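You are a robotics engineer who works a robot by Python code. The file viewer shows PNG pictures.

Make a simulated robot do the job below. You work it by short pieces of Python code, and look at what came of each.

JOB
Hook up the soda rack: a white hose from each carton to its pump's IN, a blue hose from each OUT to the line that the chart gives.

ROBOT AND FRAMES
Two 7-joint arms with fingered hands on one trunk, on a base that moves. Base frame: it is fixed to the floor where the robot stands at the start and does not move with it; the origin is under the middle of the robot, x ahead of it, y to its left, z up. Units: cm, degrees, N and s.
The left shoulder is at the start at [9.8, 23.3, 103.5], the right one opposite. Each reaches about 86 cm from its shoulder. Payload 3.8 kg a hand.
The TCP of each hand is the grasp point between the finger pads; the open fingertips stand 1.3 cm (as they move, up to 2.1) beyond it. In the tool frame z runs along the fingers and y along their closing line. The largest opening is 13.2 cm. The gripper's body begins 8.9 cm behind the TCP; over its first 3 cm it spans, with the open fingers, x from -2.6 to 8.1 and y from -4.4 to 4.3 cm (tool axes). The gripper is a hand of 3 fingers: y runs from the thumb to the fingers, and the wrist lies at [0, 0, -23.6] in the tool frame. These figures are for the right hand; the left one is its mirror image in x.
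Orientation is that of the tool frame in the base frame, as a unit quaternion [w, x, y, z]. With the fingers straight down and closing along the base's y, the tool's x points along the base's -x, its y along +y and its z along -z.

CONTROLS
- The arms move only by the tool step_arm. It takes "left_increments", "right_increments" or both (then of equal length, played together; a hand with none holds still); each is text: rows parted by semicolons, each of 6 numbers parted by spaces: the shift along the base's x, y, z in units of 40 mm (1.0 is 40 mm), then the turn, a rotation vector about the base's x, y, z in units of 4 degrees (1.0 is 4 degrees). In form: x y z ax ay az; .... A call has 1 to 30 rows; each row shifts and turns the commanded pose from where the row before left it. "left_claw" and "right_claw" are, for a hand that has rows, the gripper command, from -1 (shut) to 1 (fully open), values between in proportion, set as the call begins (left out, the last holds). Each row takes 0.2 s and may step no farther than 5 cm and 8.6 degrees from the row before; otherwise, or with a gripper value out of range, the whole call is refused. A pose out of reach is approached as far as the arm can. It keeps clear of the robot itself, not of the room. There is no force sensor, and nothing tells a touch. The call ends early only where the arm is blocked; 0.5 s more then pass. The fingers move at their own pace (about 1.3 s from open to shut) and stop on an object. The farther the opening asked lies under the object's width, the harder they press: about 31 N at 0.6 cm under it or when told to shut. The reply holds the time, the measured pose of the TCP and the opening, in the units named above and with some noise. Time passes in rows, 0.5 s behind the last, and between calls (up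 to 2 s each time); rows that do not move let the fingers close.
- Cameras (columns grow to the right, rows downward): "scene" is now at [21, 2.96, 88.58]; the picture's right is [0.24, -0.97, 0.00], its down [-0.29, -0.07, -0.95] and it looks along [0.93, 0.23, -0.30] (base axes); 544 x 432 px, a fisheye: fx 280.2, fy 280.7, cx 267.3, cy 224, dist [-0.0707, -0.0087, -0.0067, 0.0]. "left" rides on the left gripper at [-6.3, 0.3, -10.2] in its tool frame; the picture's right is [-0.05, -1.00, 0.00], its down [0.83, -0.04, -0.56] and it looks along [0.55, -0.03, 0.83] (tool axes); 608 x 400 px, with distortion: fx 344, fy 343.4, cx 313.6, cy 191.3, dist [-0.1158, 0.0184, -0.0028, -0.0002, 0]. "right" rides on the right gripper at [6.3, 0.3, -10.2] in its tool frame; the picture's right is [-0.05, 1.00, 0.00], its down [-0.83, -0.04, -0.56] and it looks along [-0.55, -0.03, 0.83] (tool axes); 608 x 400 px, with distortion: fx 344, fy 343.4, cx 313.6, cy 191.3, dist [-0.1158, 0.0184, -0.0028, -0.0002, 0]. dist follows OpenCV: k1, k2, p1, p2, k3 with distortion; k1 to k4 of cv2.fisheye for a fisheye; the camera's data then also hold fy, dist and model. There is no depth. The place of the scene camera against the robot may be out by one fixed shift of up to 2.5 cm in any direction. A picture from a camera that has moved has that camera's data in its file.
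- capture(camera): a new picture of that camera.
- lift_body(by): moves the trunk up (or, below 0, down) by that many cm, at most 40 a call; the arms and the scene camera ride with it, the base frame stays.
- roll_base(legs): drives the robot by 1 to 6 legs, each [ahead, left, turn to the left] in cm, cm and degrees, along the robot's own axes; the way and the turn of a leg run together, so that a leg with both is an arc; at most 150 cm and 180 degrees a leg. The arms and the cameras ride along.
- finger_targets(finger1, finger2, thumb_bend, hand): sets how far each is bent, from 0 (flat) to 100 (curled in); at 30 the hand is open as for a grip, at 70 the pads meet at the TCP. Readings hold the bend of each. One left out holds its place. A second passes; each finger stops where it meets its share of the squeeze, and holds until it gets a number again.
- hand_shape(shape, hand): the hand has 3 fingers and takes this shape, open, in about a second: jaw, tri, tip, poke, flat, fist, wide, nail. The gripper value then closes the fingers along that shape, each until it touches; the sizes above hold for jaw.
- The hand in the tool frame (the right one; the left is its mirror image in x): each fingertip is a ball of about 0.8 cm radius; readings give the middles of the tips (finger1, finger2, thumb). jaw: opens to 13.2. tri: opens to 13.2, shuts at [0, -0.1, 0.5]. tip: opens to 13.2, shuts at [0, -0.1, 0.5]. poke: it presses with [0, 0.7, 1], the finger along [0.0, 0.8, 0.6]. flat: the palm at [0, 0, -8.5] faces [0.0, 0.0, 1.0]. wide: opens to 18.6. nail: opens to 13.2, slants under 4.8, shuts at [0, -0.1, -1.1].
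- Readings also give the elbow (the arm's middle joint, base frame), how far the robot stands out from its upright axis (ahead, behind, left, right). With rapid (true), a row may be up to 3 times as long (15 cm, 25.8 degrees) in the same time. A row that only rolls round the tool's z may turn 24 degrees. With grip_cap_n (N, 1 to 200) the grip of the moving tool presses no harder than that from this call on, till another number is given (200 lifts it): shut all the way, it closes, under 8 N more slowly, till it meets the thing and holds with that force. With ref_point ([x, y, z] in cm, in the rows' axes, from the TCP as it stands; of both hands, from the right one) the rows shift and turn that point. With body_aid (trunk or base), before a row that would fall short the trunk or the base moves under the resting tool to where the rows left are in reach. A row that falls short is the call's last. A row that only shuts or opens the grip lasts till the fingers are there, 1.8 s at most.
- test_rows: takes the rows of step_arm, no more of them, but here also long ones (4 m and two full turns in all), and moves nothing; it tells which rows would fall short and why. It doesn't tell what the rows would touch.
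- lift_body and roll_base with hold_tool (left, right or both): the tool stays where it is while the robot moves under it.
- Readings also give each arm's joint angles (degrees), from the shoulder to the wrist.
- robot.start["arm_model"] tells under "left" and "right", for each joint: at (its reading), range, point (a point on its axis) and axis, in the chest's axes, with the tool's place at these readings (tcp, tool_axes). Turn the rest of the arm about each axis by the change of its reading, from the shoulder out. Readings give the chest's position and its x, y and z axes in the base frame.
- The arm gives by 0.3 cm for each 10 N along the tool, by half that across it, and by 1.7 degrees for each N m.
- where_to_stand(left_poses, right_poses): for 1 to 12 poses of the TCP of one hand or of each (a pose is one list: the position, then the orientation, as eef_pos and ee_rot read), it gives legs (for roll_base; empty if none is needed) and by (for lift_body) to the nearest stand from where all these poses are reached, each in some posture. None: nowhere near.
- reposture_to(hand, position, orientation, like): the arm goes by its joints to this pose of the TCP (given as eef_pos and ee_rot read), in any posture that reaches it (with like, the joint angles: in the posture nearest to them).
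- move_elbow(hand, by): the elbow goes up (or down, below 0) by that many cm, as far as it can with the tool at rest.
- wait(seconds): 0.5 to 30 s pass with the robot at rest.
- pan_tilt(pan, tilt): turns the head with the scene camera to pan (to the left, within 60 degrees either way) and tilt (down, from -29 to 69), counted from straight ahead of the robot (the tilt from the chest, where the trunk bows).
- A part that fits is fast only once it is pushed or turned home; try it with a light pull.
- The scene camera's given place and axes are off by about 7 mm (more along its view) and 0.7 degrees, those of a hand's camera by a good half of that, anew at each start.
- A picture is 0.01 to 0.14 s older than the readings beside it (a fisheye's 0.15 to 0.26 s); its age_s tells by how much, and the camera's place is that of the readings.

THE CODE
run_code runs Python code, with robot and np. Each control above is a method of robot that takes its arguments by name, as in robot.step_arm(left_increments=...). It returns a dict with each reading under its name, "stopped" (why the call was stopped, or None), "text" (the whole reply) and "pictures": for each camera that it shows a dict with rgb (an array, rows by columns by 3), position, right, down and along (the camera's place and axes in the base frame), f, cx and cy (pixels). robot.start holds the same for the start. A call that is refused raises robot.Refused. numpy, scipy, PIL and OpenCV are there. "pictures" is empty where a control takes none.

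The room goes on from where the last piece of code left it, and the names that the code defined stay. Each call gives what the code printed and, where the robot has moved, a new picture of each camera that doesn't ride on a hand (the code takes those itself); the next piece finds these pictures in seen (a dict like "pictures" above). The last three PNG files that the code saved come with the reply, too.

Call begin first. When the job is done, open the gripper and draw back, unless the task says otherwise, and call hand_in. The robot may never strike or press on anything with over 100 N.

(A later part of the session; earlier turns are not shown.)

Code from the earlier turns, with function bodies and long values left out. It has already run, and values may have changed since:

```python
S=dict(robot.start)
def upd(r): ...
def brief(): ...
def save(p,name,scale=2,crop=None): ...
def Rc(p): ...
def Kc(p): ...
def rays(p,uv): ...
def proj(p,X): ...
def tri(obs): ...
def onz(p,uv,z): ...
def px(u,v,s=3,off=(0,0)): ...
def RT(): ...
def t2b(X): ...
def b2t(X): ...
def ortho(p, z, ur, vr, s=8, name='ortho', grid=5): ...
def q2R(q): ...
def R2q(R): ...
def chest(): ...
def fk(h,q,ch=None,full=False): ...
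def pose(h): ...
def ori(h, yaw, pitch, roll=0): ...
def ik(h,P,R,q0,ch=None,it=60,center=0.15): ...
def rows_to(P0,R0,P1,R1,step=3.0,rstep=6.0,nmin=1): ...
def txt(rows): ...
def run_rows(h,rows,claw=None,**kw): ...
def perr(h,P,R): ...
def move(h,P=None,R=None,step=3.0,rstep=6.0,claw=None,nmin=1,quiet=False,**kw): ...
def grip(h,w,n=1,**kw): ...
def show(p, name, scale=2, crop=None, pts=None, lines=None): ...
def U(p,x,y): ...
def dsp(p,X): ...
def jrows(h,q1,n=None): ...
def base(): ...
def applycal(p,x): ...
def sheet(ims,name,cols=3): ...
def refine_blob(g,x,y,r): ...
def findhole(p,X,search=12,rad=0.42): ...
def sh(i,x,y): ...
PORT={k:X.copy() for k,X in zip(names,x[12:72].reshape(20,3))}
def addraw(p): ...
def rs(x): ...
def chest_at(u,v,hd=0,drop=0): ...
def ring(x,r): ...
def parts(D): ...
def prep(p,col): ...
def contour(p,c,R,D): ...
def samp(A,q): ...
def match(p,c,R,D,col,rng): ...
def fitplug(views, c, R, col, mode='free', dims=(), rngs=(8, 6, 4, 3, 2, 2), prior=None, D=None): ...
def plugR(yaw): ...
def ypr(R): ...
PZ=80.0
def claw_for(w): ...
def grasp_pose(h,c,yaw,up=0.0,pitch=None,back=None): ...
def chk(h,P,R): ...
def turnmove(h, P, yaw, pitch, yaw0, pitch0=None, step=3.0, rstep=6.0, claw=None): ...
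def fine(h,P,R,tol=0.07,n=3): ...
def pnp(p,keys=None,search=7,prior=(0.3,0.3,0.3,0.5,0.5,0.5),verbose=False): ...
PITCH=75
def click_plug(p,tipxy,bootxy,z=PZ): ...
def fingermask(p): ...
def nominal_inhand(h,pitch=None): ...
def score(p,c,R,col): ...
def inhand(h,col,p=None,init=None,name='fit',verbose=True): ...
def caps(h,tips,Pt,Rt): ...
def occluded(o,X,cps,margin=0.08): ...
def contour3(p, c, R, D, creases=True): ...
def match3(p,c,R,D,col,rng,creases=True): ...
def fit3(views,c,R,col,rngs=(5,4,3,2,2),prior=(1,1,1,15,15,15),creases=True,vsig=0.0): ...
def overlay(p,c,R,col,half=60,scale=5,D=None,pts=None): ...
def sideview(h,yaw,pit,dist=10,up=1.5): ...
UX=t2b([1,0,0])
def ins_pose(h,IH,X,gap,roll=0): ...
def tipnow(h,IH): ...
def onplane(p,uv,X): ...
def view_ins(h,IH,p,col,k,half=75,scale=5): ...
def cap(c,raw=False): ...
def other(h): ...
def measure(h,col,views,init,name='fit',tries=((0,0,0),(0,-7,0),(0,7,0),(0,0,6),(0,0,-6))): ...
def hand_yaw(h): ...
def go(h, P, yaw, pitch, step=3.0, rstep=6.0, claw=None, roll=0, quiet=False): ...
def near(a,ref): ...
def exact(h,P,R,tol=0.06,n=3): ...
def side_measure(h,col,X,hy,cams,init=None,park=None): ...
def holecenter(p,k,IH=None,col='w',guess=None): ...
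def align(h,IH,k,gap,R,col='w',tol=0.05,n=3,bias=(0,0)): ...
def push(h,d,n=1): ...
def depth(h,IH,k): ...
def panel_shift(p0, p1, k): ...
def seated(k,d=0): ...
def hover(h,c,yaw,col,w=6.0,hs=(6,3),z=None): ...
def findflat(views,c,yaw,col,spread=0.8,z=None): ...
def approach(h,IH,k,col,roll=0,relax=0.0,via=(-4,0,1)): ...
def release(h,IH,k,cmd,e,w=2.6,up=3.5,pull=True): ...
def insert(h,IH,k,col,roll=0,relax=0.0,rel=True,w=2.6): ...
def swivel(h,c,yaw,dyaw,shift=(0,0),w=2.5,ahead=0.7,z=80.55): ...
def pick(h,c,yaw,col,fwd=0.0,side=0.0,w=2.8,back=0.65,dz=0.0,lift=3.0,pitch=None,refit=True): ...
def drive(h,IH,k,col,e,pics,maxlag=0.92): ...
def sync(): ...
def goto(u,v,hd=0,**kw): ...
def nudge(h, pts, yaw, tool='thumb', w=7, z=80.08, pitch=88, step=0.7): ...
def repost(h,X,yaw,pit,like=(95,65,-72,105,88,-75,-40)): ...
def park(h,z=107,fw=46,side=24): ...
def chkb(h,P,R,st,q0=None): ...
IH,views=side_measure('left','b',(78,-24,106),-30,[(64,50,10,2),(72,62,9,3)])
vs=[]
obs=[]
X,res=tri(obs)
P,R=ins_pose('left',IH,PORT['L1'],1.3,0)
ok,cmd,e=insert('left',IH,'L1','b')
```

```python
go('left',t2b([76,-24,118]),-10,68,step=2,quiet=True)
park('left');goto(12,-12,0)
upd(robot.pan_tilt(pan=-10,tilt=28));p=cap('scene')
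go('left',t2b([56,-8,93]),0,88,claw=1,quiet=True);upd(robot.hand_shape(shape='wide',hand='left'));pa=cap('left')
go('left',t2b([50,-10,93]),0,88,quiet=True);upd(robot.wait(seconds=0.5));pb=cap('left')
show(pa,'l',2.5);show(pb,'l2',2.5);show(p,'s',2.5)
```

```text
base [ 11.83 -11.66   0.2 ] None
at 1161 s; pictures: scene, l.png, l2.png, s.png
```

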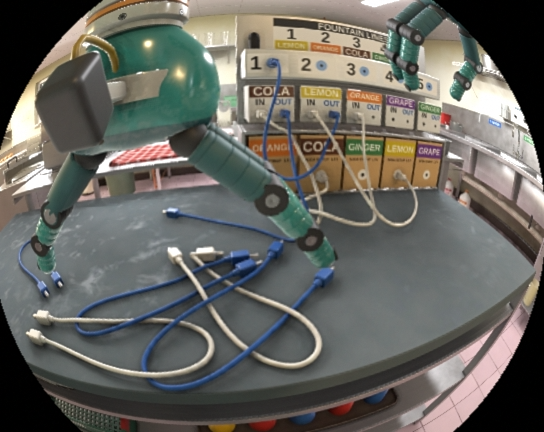

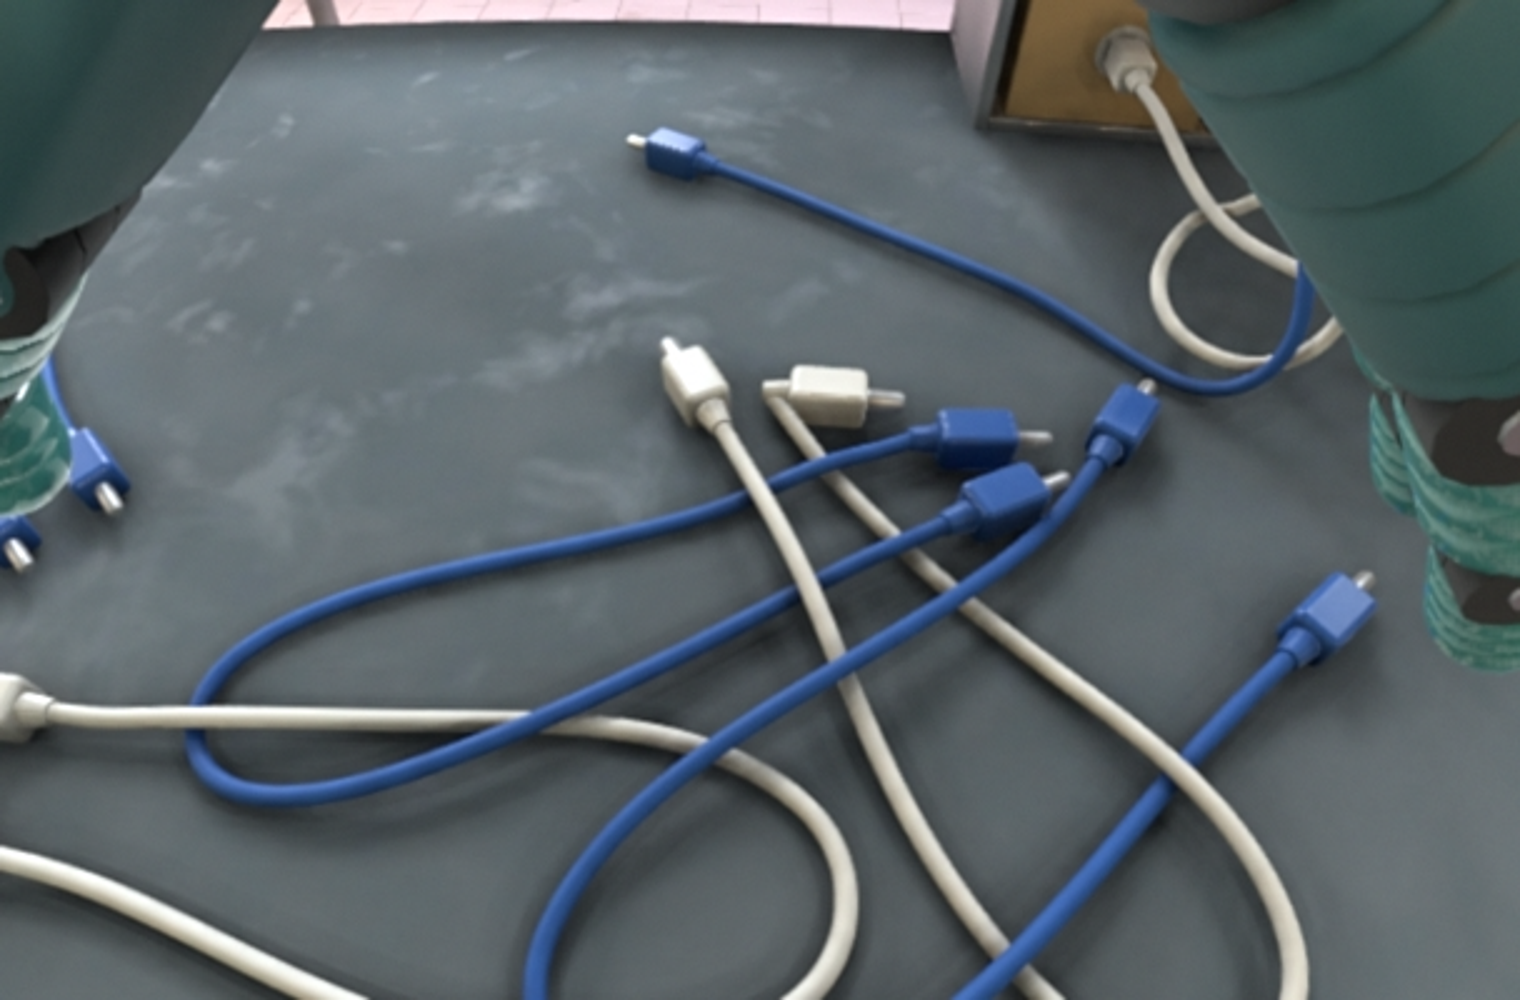

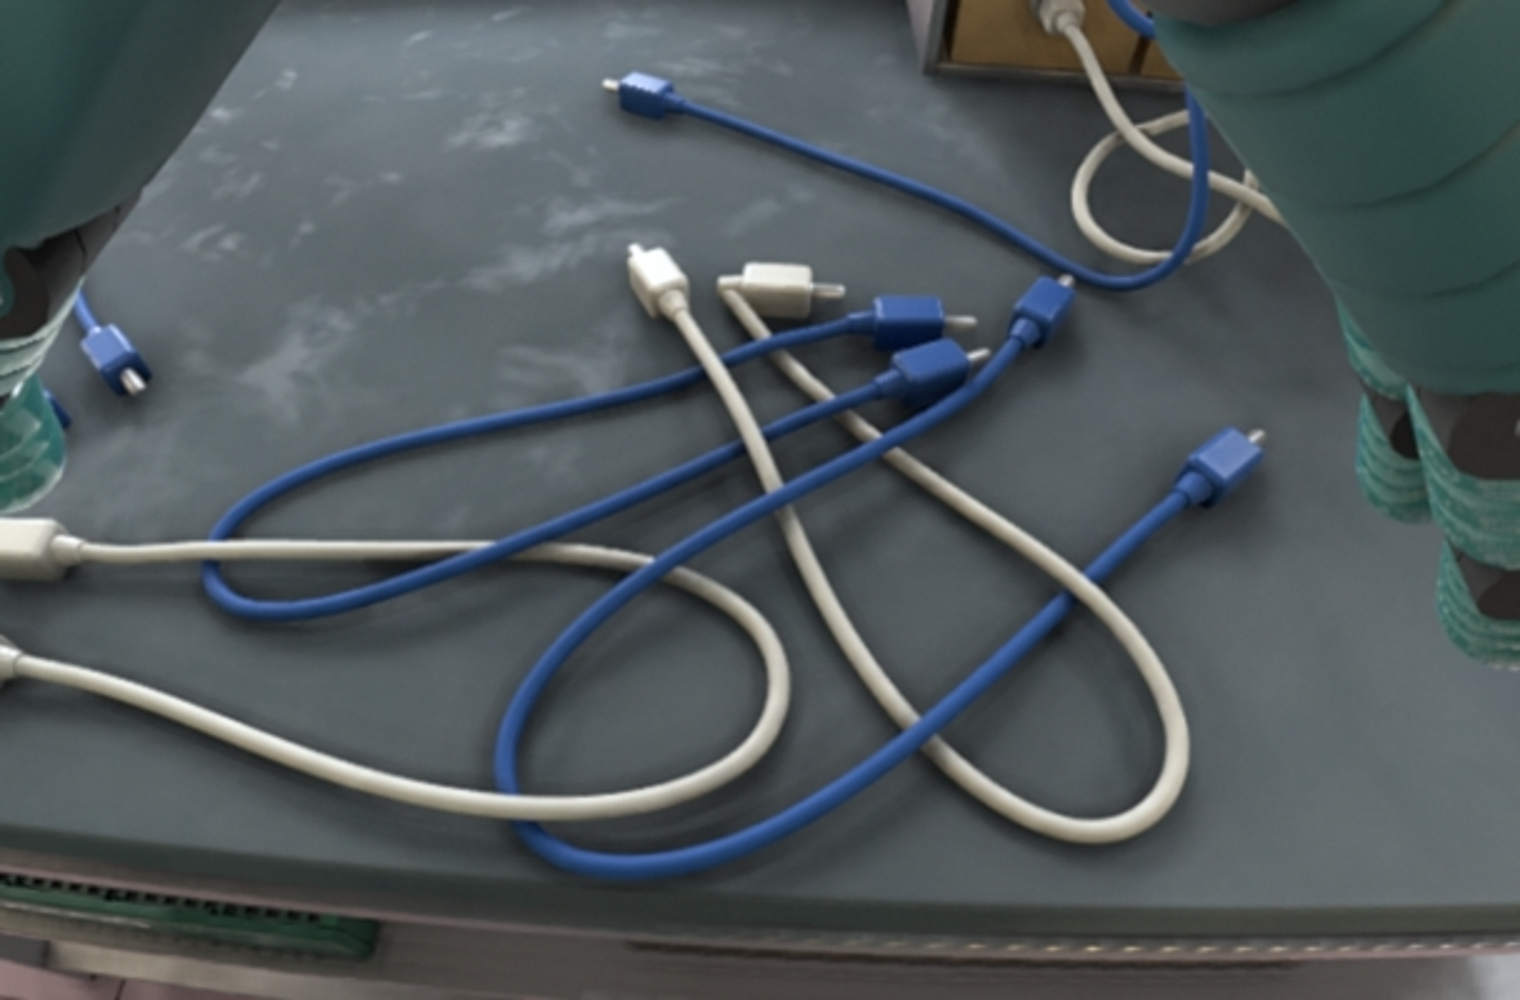

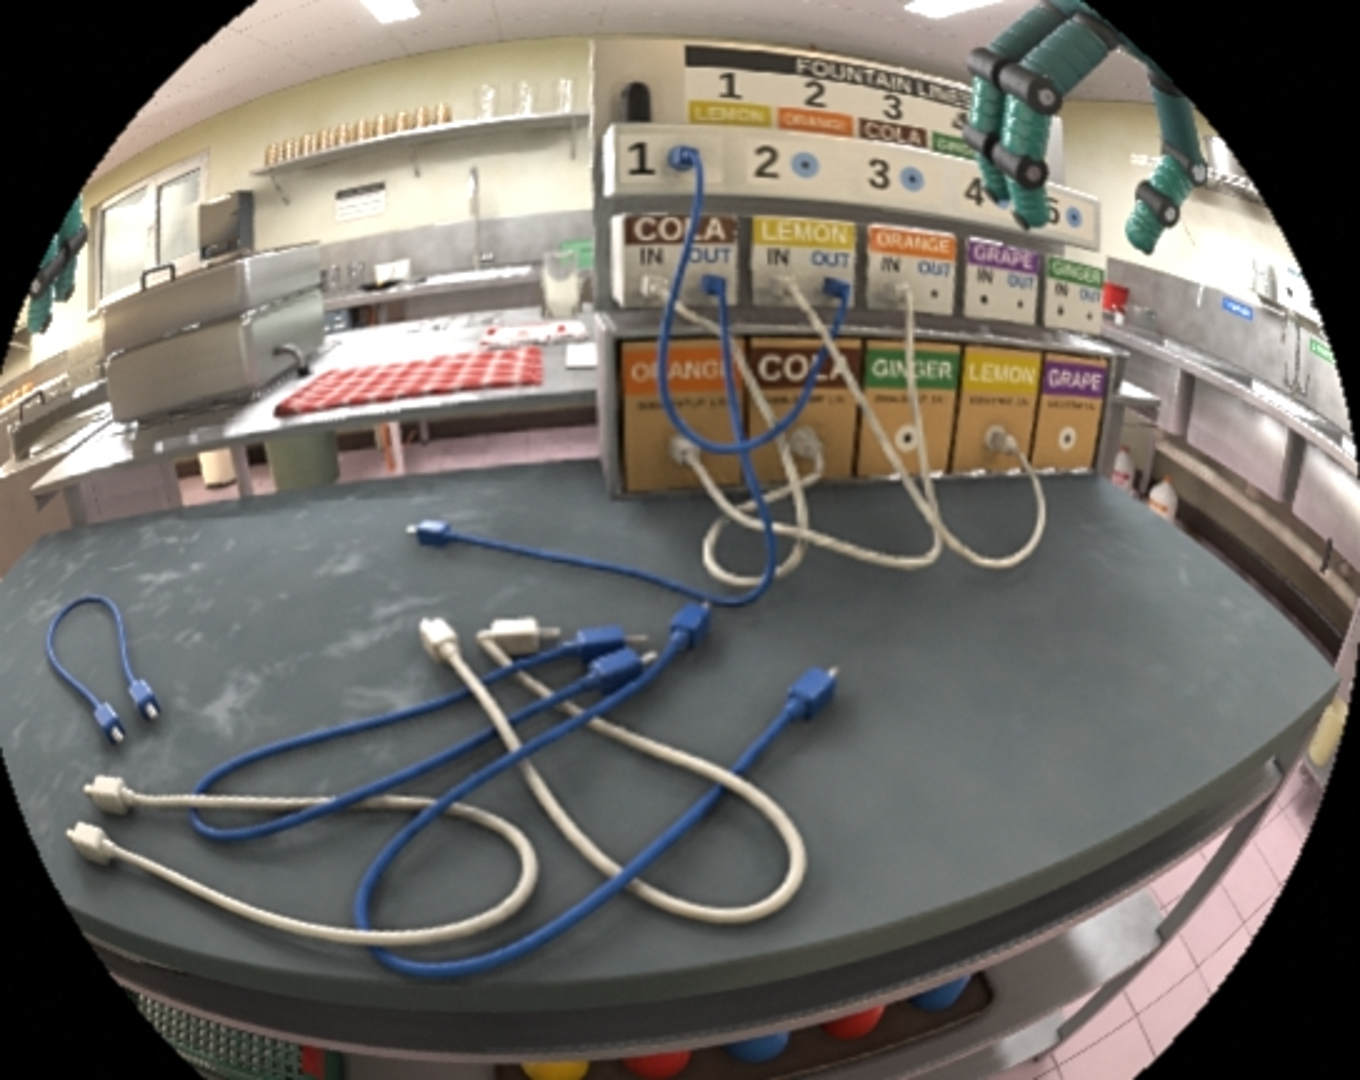

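```python
c,yaw=click_plug(pa,(1153,380),(1098,470))
cb1,_=click_plug(pa,(1052,438),(912,438));cb2,_=click_plug(pa,(1070,476),(945,522))
upd(robot.hand_shape(shape='jaw',hand='left'))
go('left',t2b([62,-14,96]),-20,PITCH,claw=0,quiet=True)
goto(15,-20,-5,hold_tool='left')
c,Rp,yaw=hover('left',c,yaw,'b');print(b2t(c),yaw)
p=cap('left');show(p,'l',2)
```

```text
click [ 71.07 -21.79  80.  ] -33.5 len 5.63
click [ 69.85 -16.04  80.  ] -85.9 len 5.08
click [ 67.11 -16.67  80.  ] -63.7 len 5.09
base [ 15.   -20.23  -4.7 ] None
  view [ 71.1  -21.71  80.  ] [-35.31   0.05  -1.5 ] sc 0.81
  view [ 71.04 -21.74  80.  ] [-34.95   0.1   -1.77] sc 0.78
q [84.9, 34.1, -82.8, 78.4, 75.8, -63.4, -52.9]
[ 71.07 -21.72  80.  ] -35.12951445109914
at 1170 s; pictures: scene, fit.png, l.png
```

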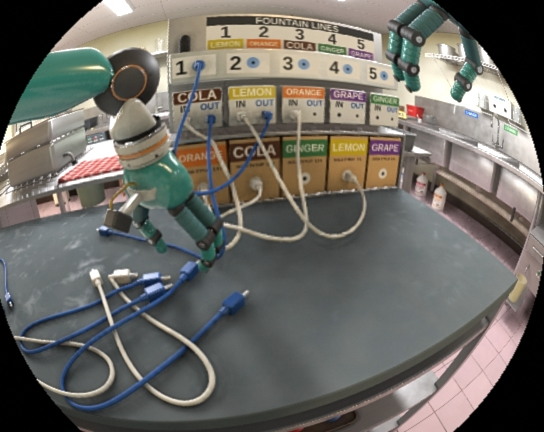

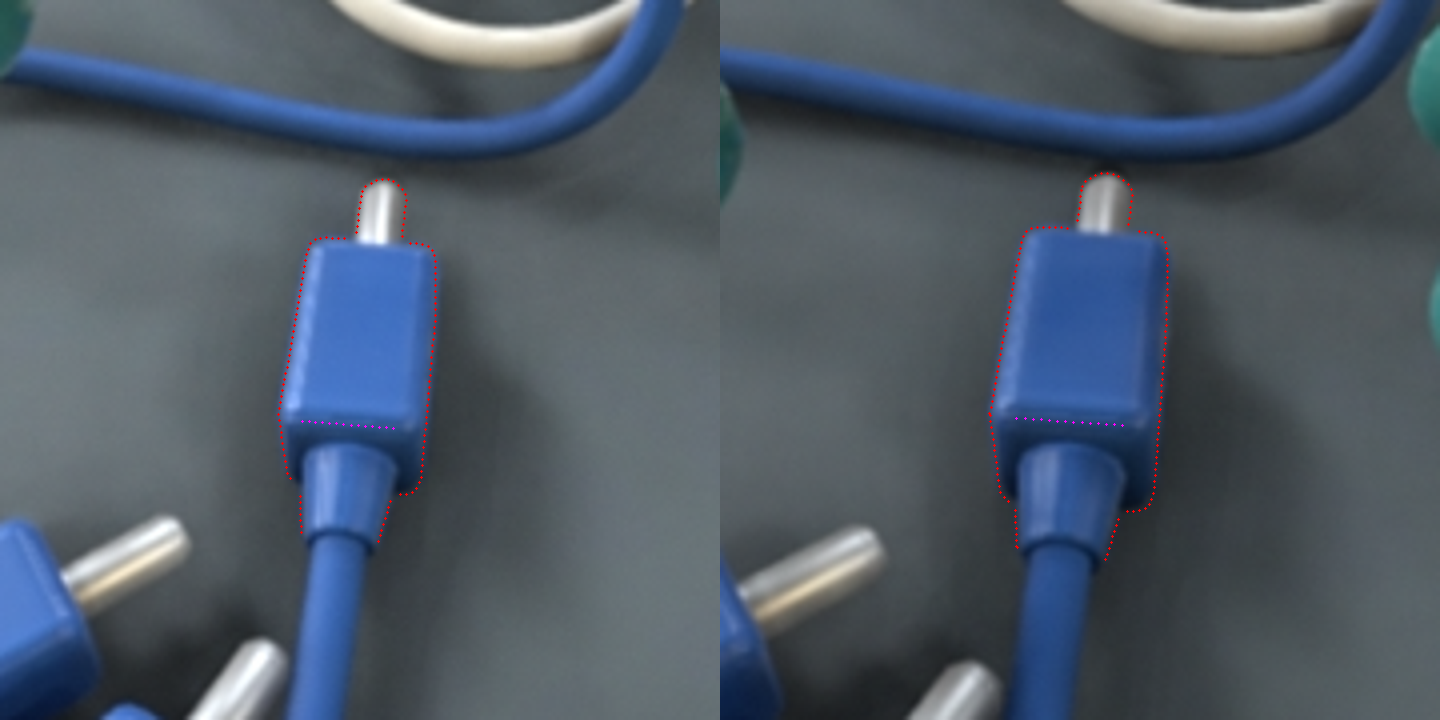

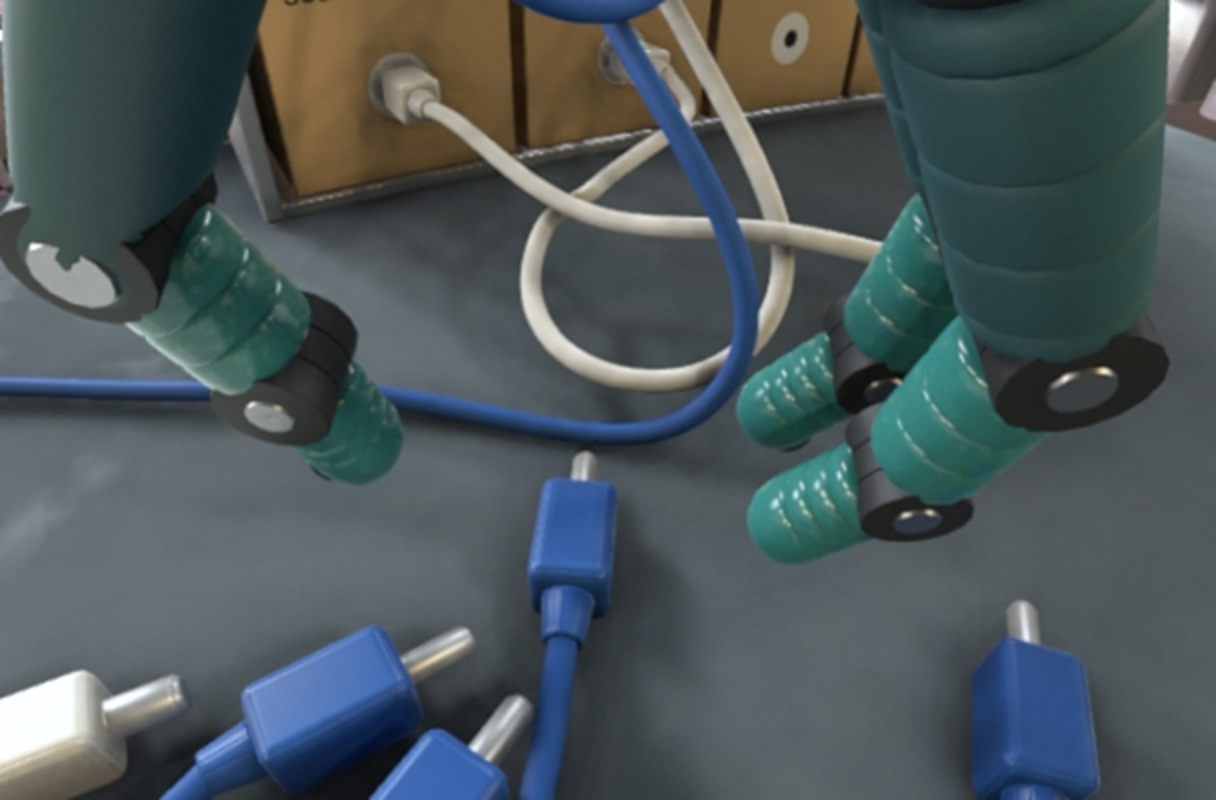

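```python
vs=pick('left',c,yaw,'b',w=2.6)
assert 1.0<S['left_gripper_width']<1.45
upd(robot.pan_tilt(pan=20,tilt=32))
go('left',t2b([68,-17,91]),-35,70,step=1.0,quiet=True);p1=cap('scene')
go('left',t2b([66,-10,100]),-25,60,step=1.0,quiet=True);p2=cap('scene')
sheet([show(q,None,1.8) for q in (p1,p2)],'s',2)
```

```text
view [ 71.11 -21.69  79.99] [-34.88   0.12   0.6 ] sc 0.78
  correction (fwd,left,up) [ 0.08  0.02 -0.09] yaw 0.3
closed [[-1.15, 1.1, 0.35], [1.22, 1.3, 0.52], [0.06, -1.24, 0.29]] 1.2
at 1182 s; pictures: scene, pick.png, s.png
```

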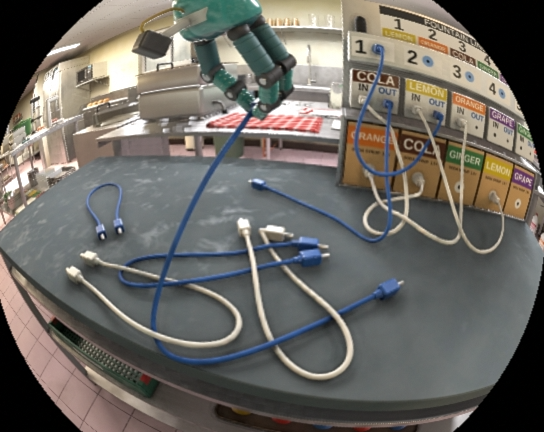

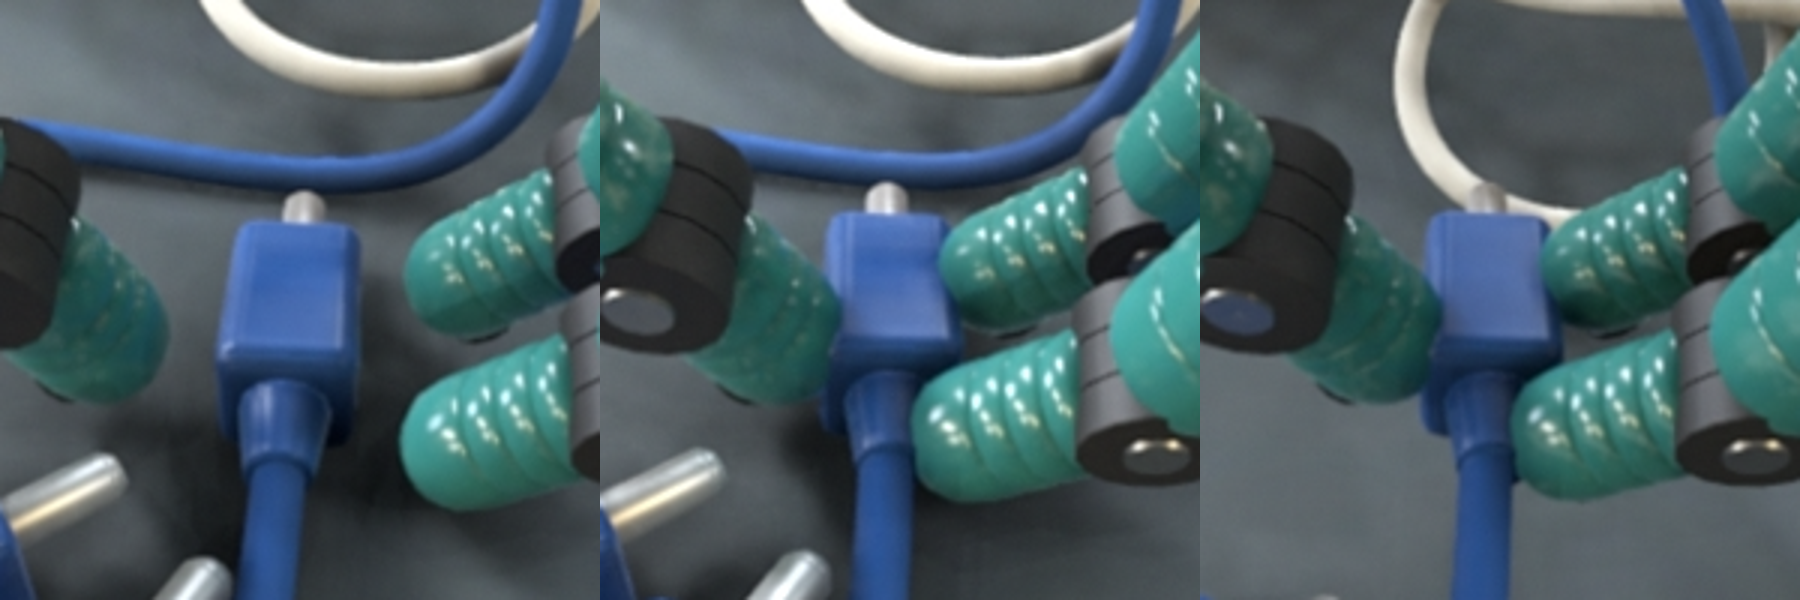

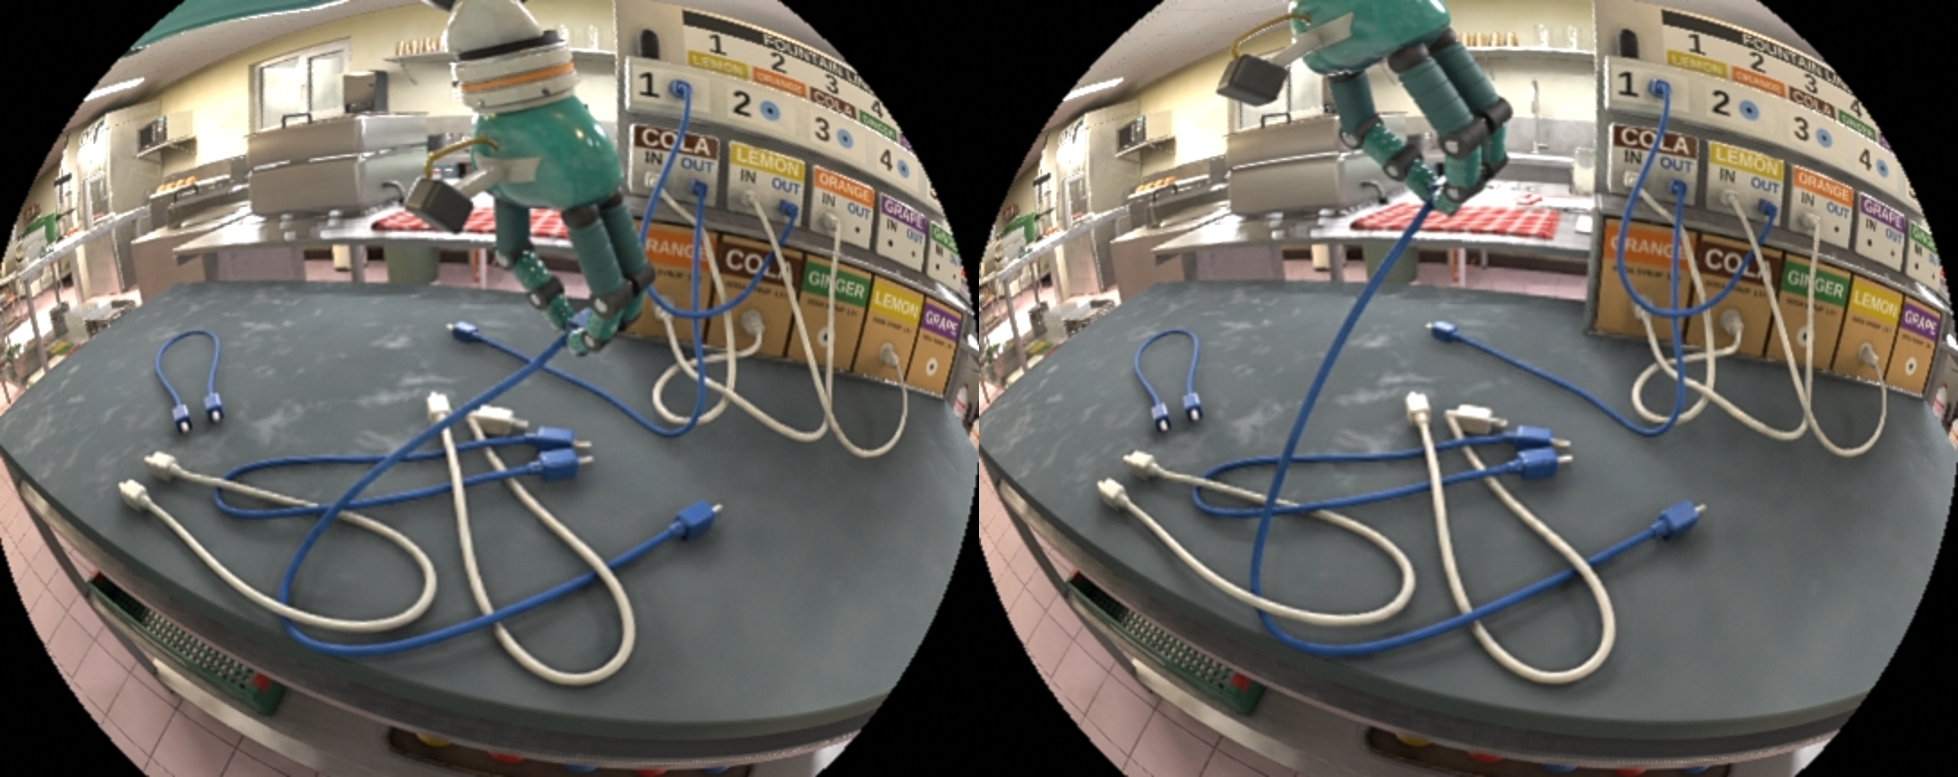

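```python
ps=[]
for X in [(68,-4,104),(70,2,107),(72,7,110),(74,11,113)]:
    go('left',t2b(X),-15,50,step=0.7,quiet=True);upd(robot.wait(seconds=0.5));ps.append(cap('scene'))
sheet([show(q,None,1.8,(0,60,544,432)) for q in ps],'s',2)
```

```text
at 1194 s; pictures: scene, s.png
```

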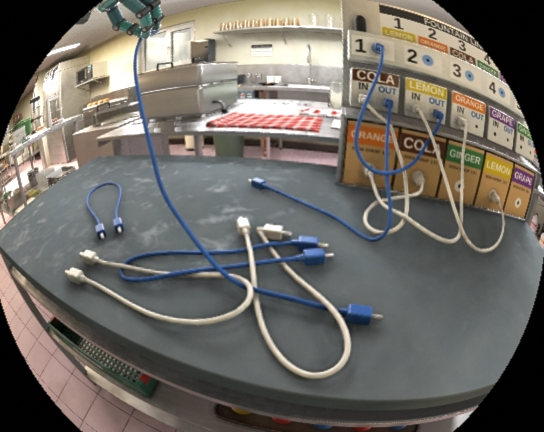

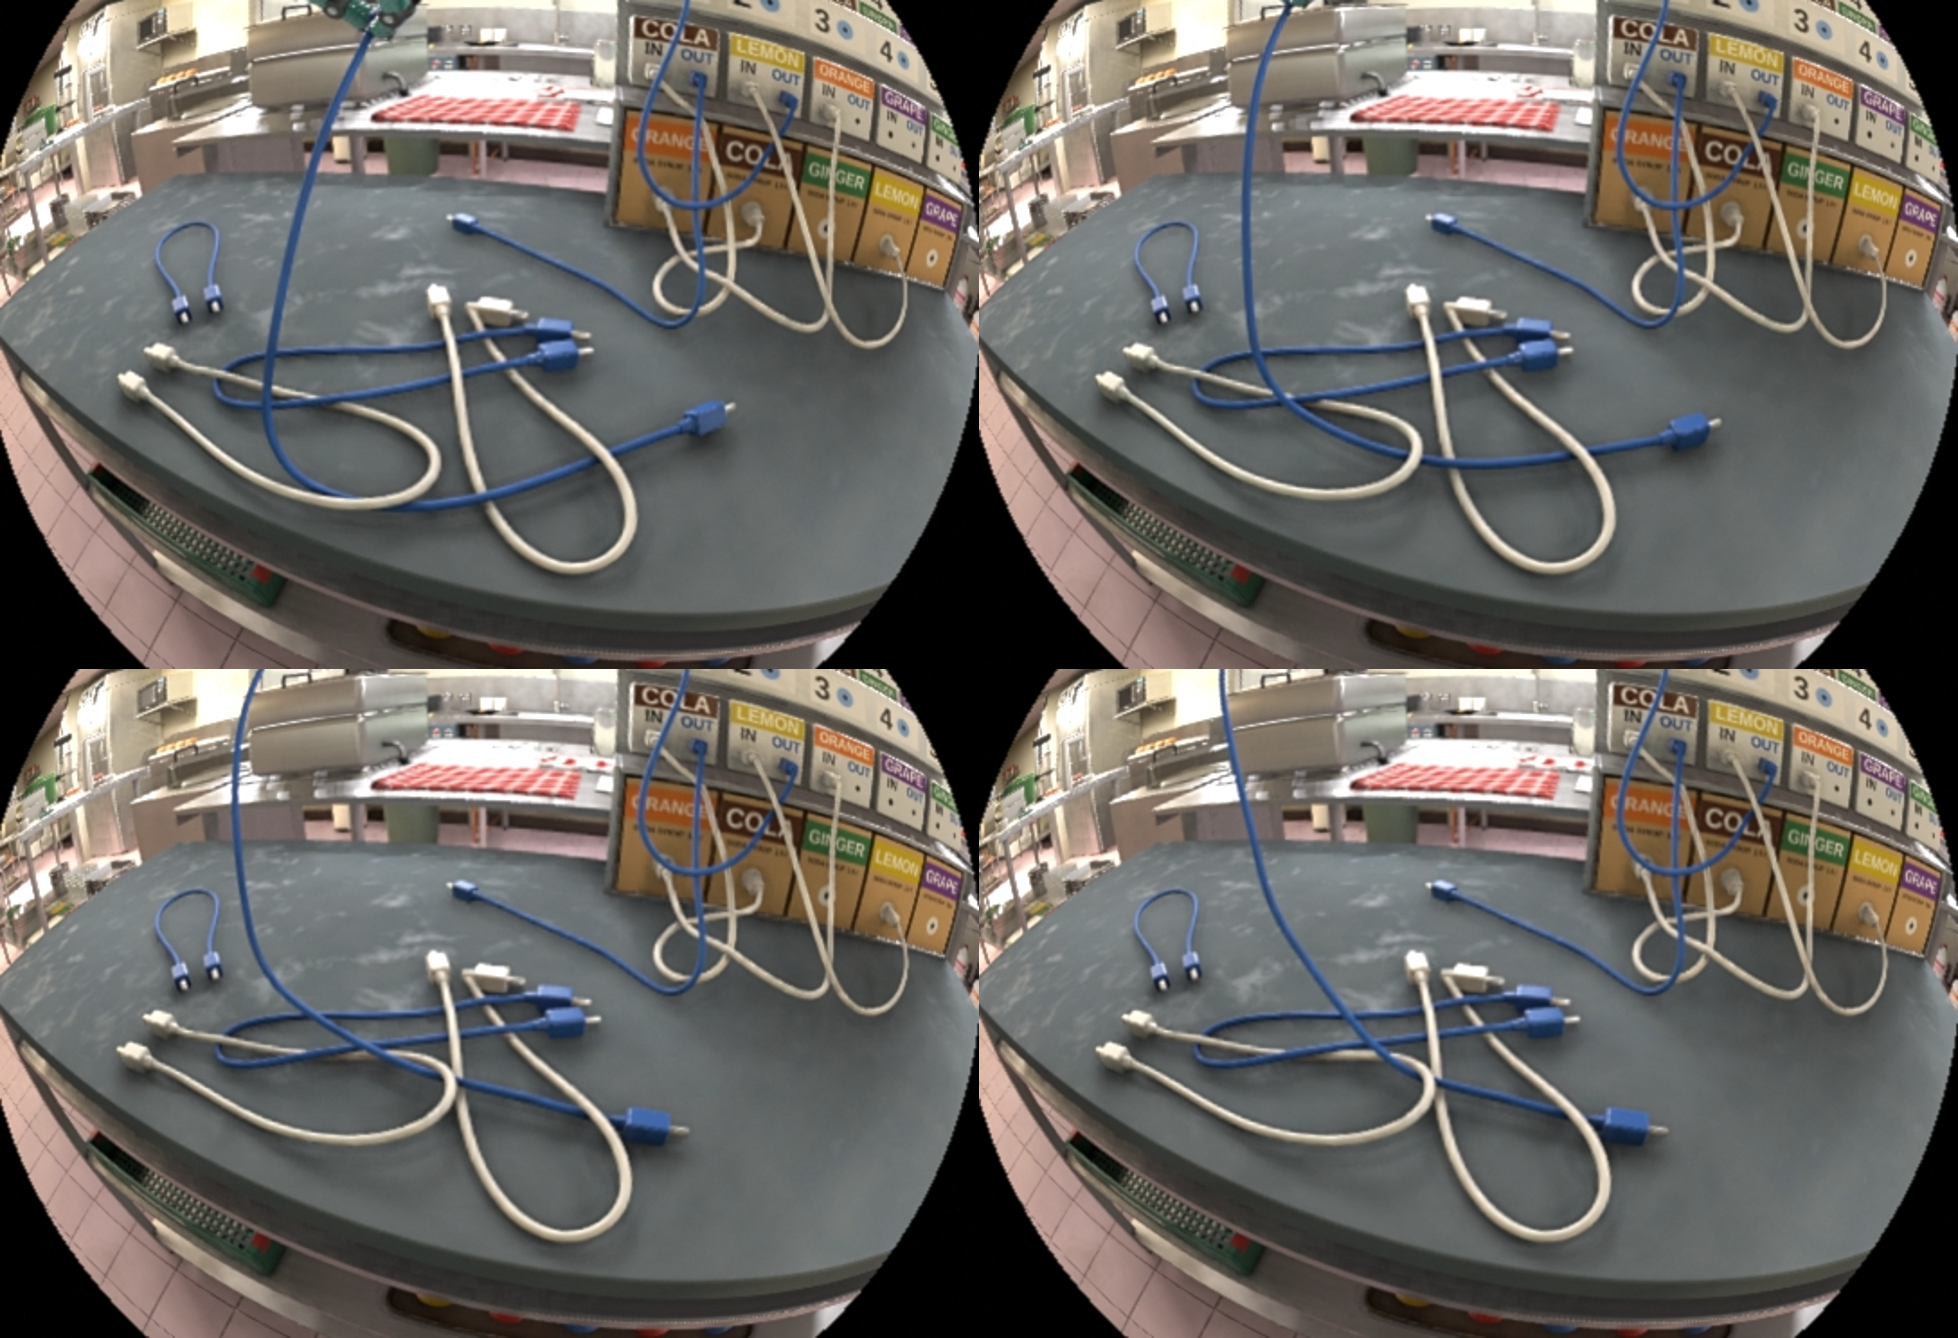

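```python
ps=[]
for X in [(74,11,117),(73,11,121),(72,11,125),(72,11,129)]:
    go('left',t2b(X),-10,42,step=0.6,quiet=True);upd(robot.wait(seconds=0.5));ps.append(cap('scene'))
sheet([show(q,None,2.2,(20,150,440,420)) for q in ps],'s',2)
```

```text
at 1203 s; pictures: scene, s.png
```

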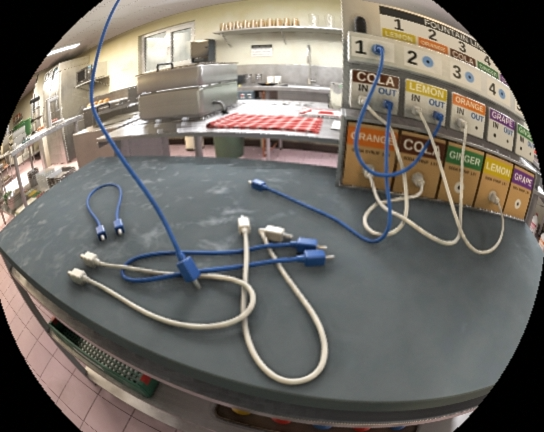

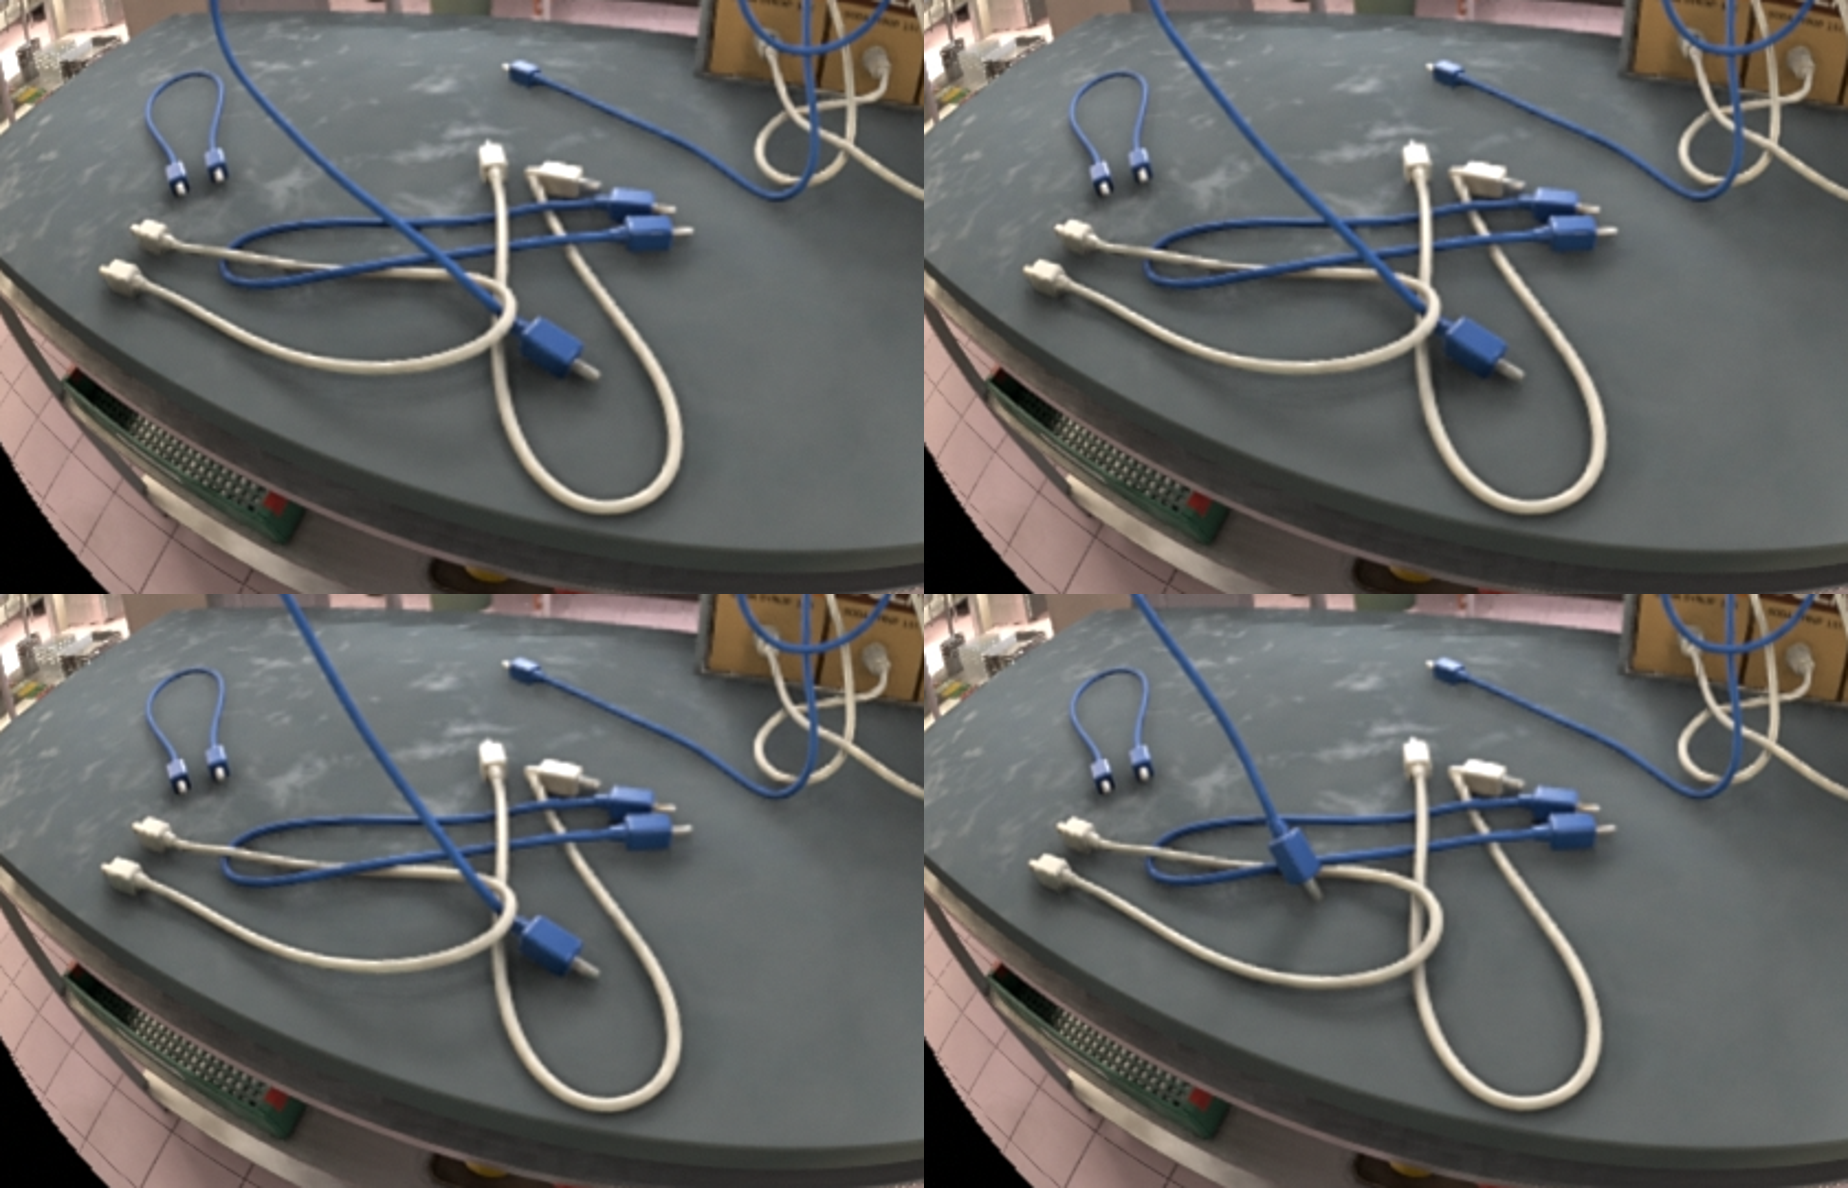

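```python
go('left',t2b([70,8,140]),-10,34,step=0.8,quiet=True);upd(robot.wait(seconds=2))
goto(15,20,0);print(b2t(pose('left')[0]))
go('left',t2b([88,42,138]),-10,34,step=1.2,quiet=True);upd(robot.wait(seconds=2))
go('left',t2b([84,47,127]),-20,38,step=1.0,quiet=True)
go('left',t2b([76,51,112]),-45,50,step=1.2,quiet=True)
go('left',t2b([64,50,96]),-80,68,step=1.2,quiet=True)
go('left',t2b([56,38,85]),-100,PITCH,step=1.2,quiet=True)
upd(robot.pan_tilt(pan=10,tilt=30));p=cap('scene');ortho(p,79.8,(47,100),(-25,62),12,'o')
```

```text
base [15.05 20.51  0.  ] None
[ 67.75  53.01 140.03]
at 1235 s; pictures: scene, o.png
```

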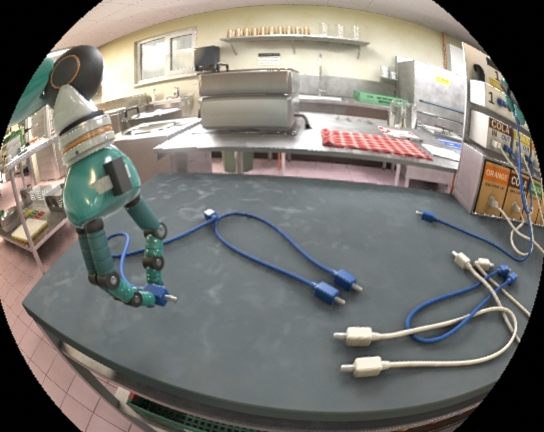

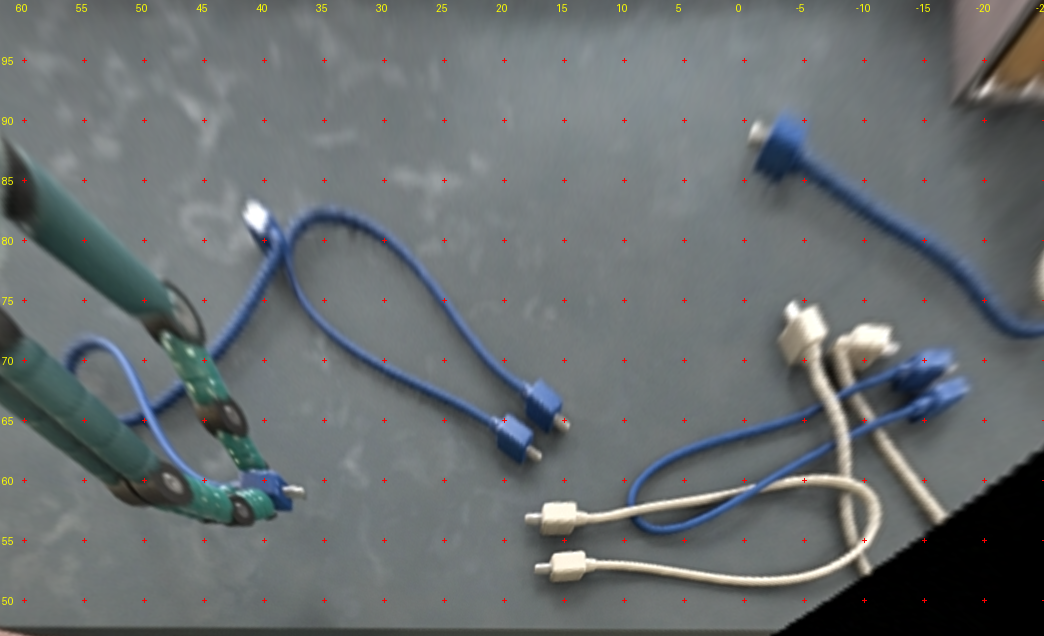

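```python
go('left',t2b([54,28,83]),-100,PITCH,step=1.0,quiet=True)
upd(robot.pan_tilt(pan=25,tilt=30));p=cap('scene');show(p,'s',2.5,(0,100,400,432))
```

```text
at 1239 s; pictures: scene, s.png
```

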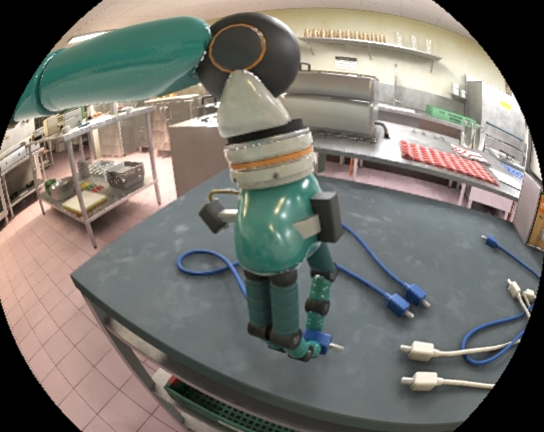

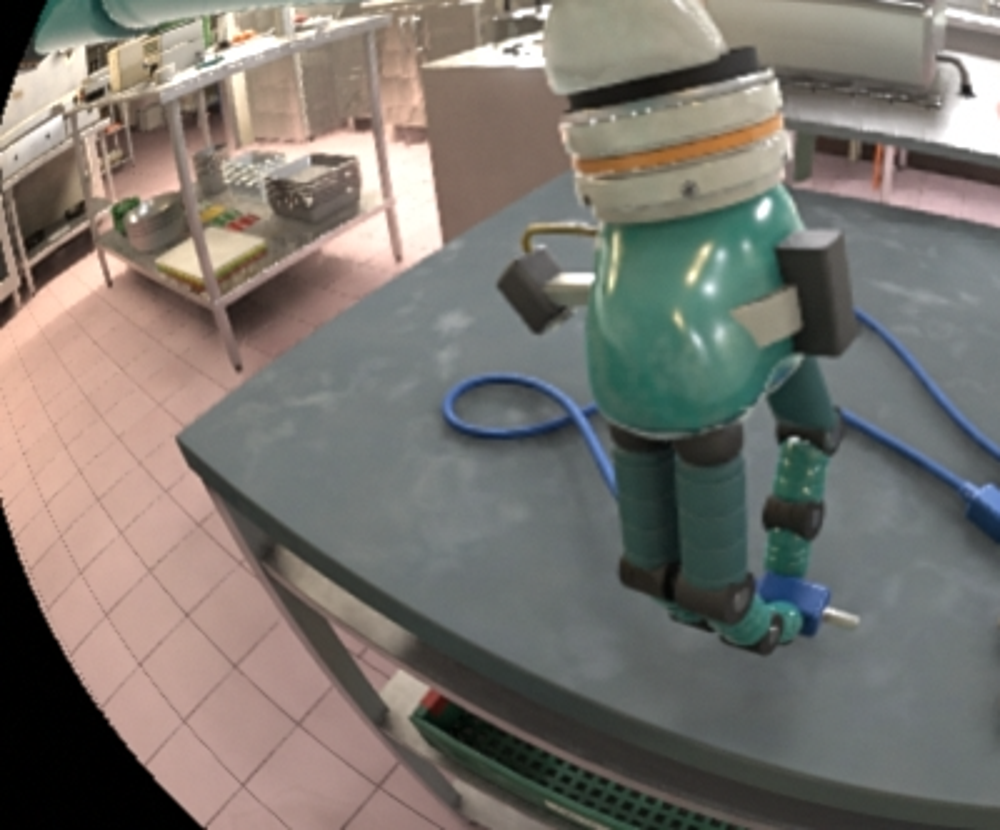

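```python
P,R=grasp_pose('left',t2b([54.5,28.5,PZ+0.08]),-100,0,PITCH,0.65)
move('left',P,R,step=0.7,quiet=True);grip('left',claw_for(3.2),n=4)
move('left',P+[0,0,10],R,step=1.5,quiet=True)
go('left',t2b([56,30,104]),-30,70,quiet=True)
upd(robot.pan_tilt(pan=0,tilt=32));p=cap('scene');ortho(p,79.8,(47,100),(-25,62),12,'o')
```

```text
at 1248 s; pictures: scene, o.png
```

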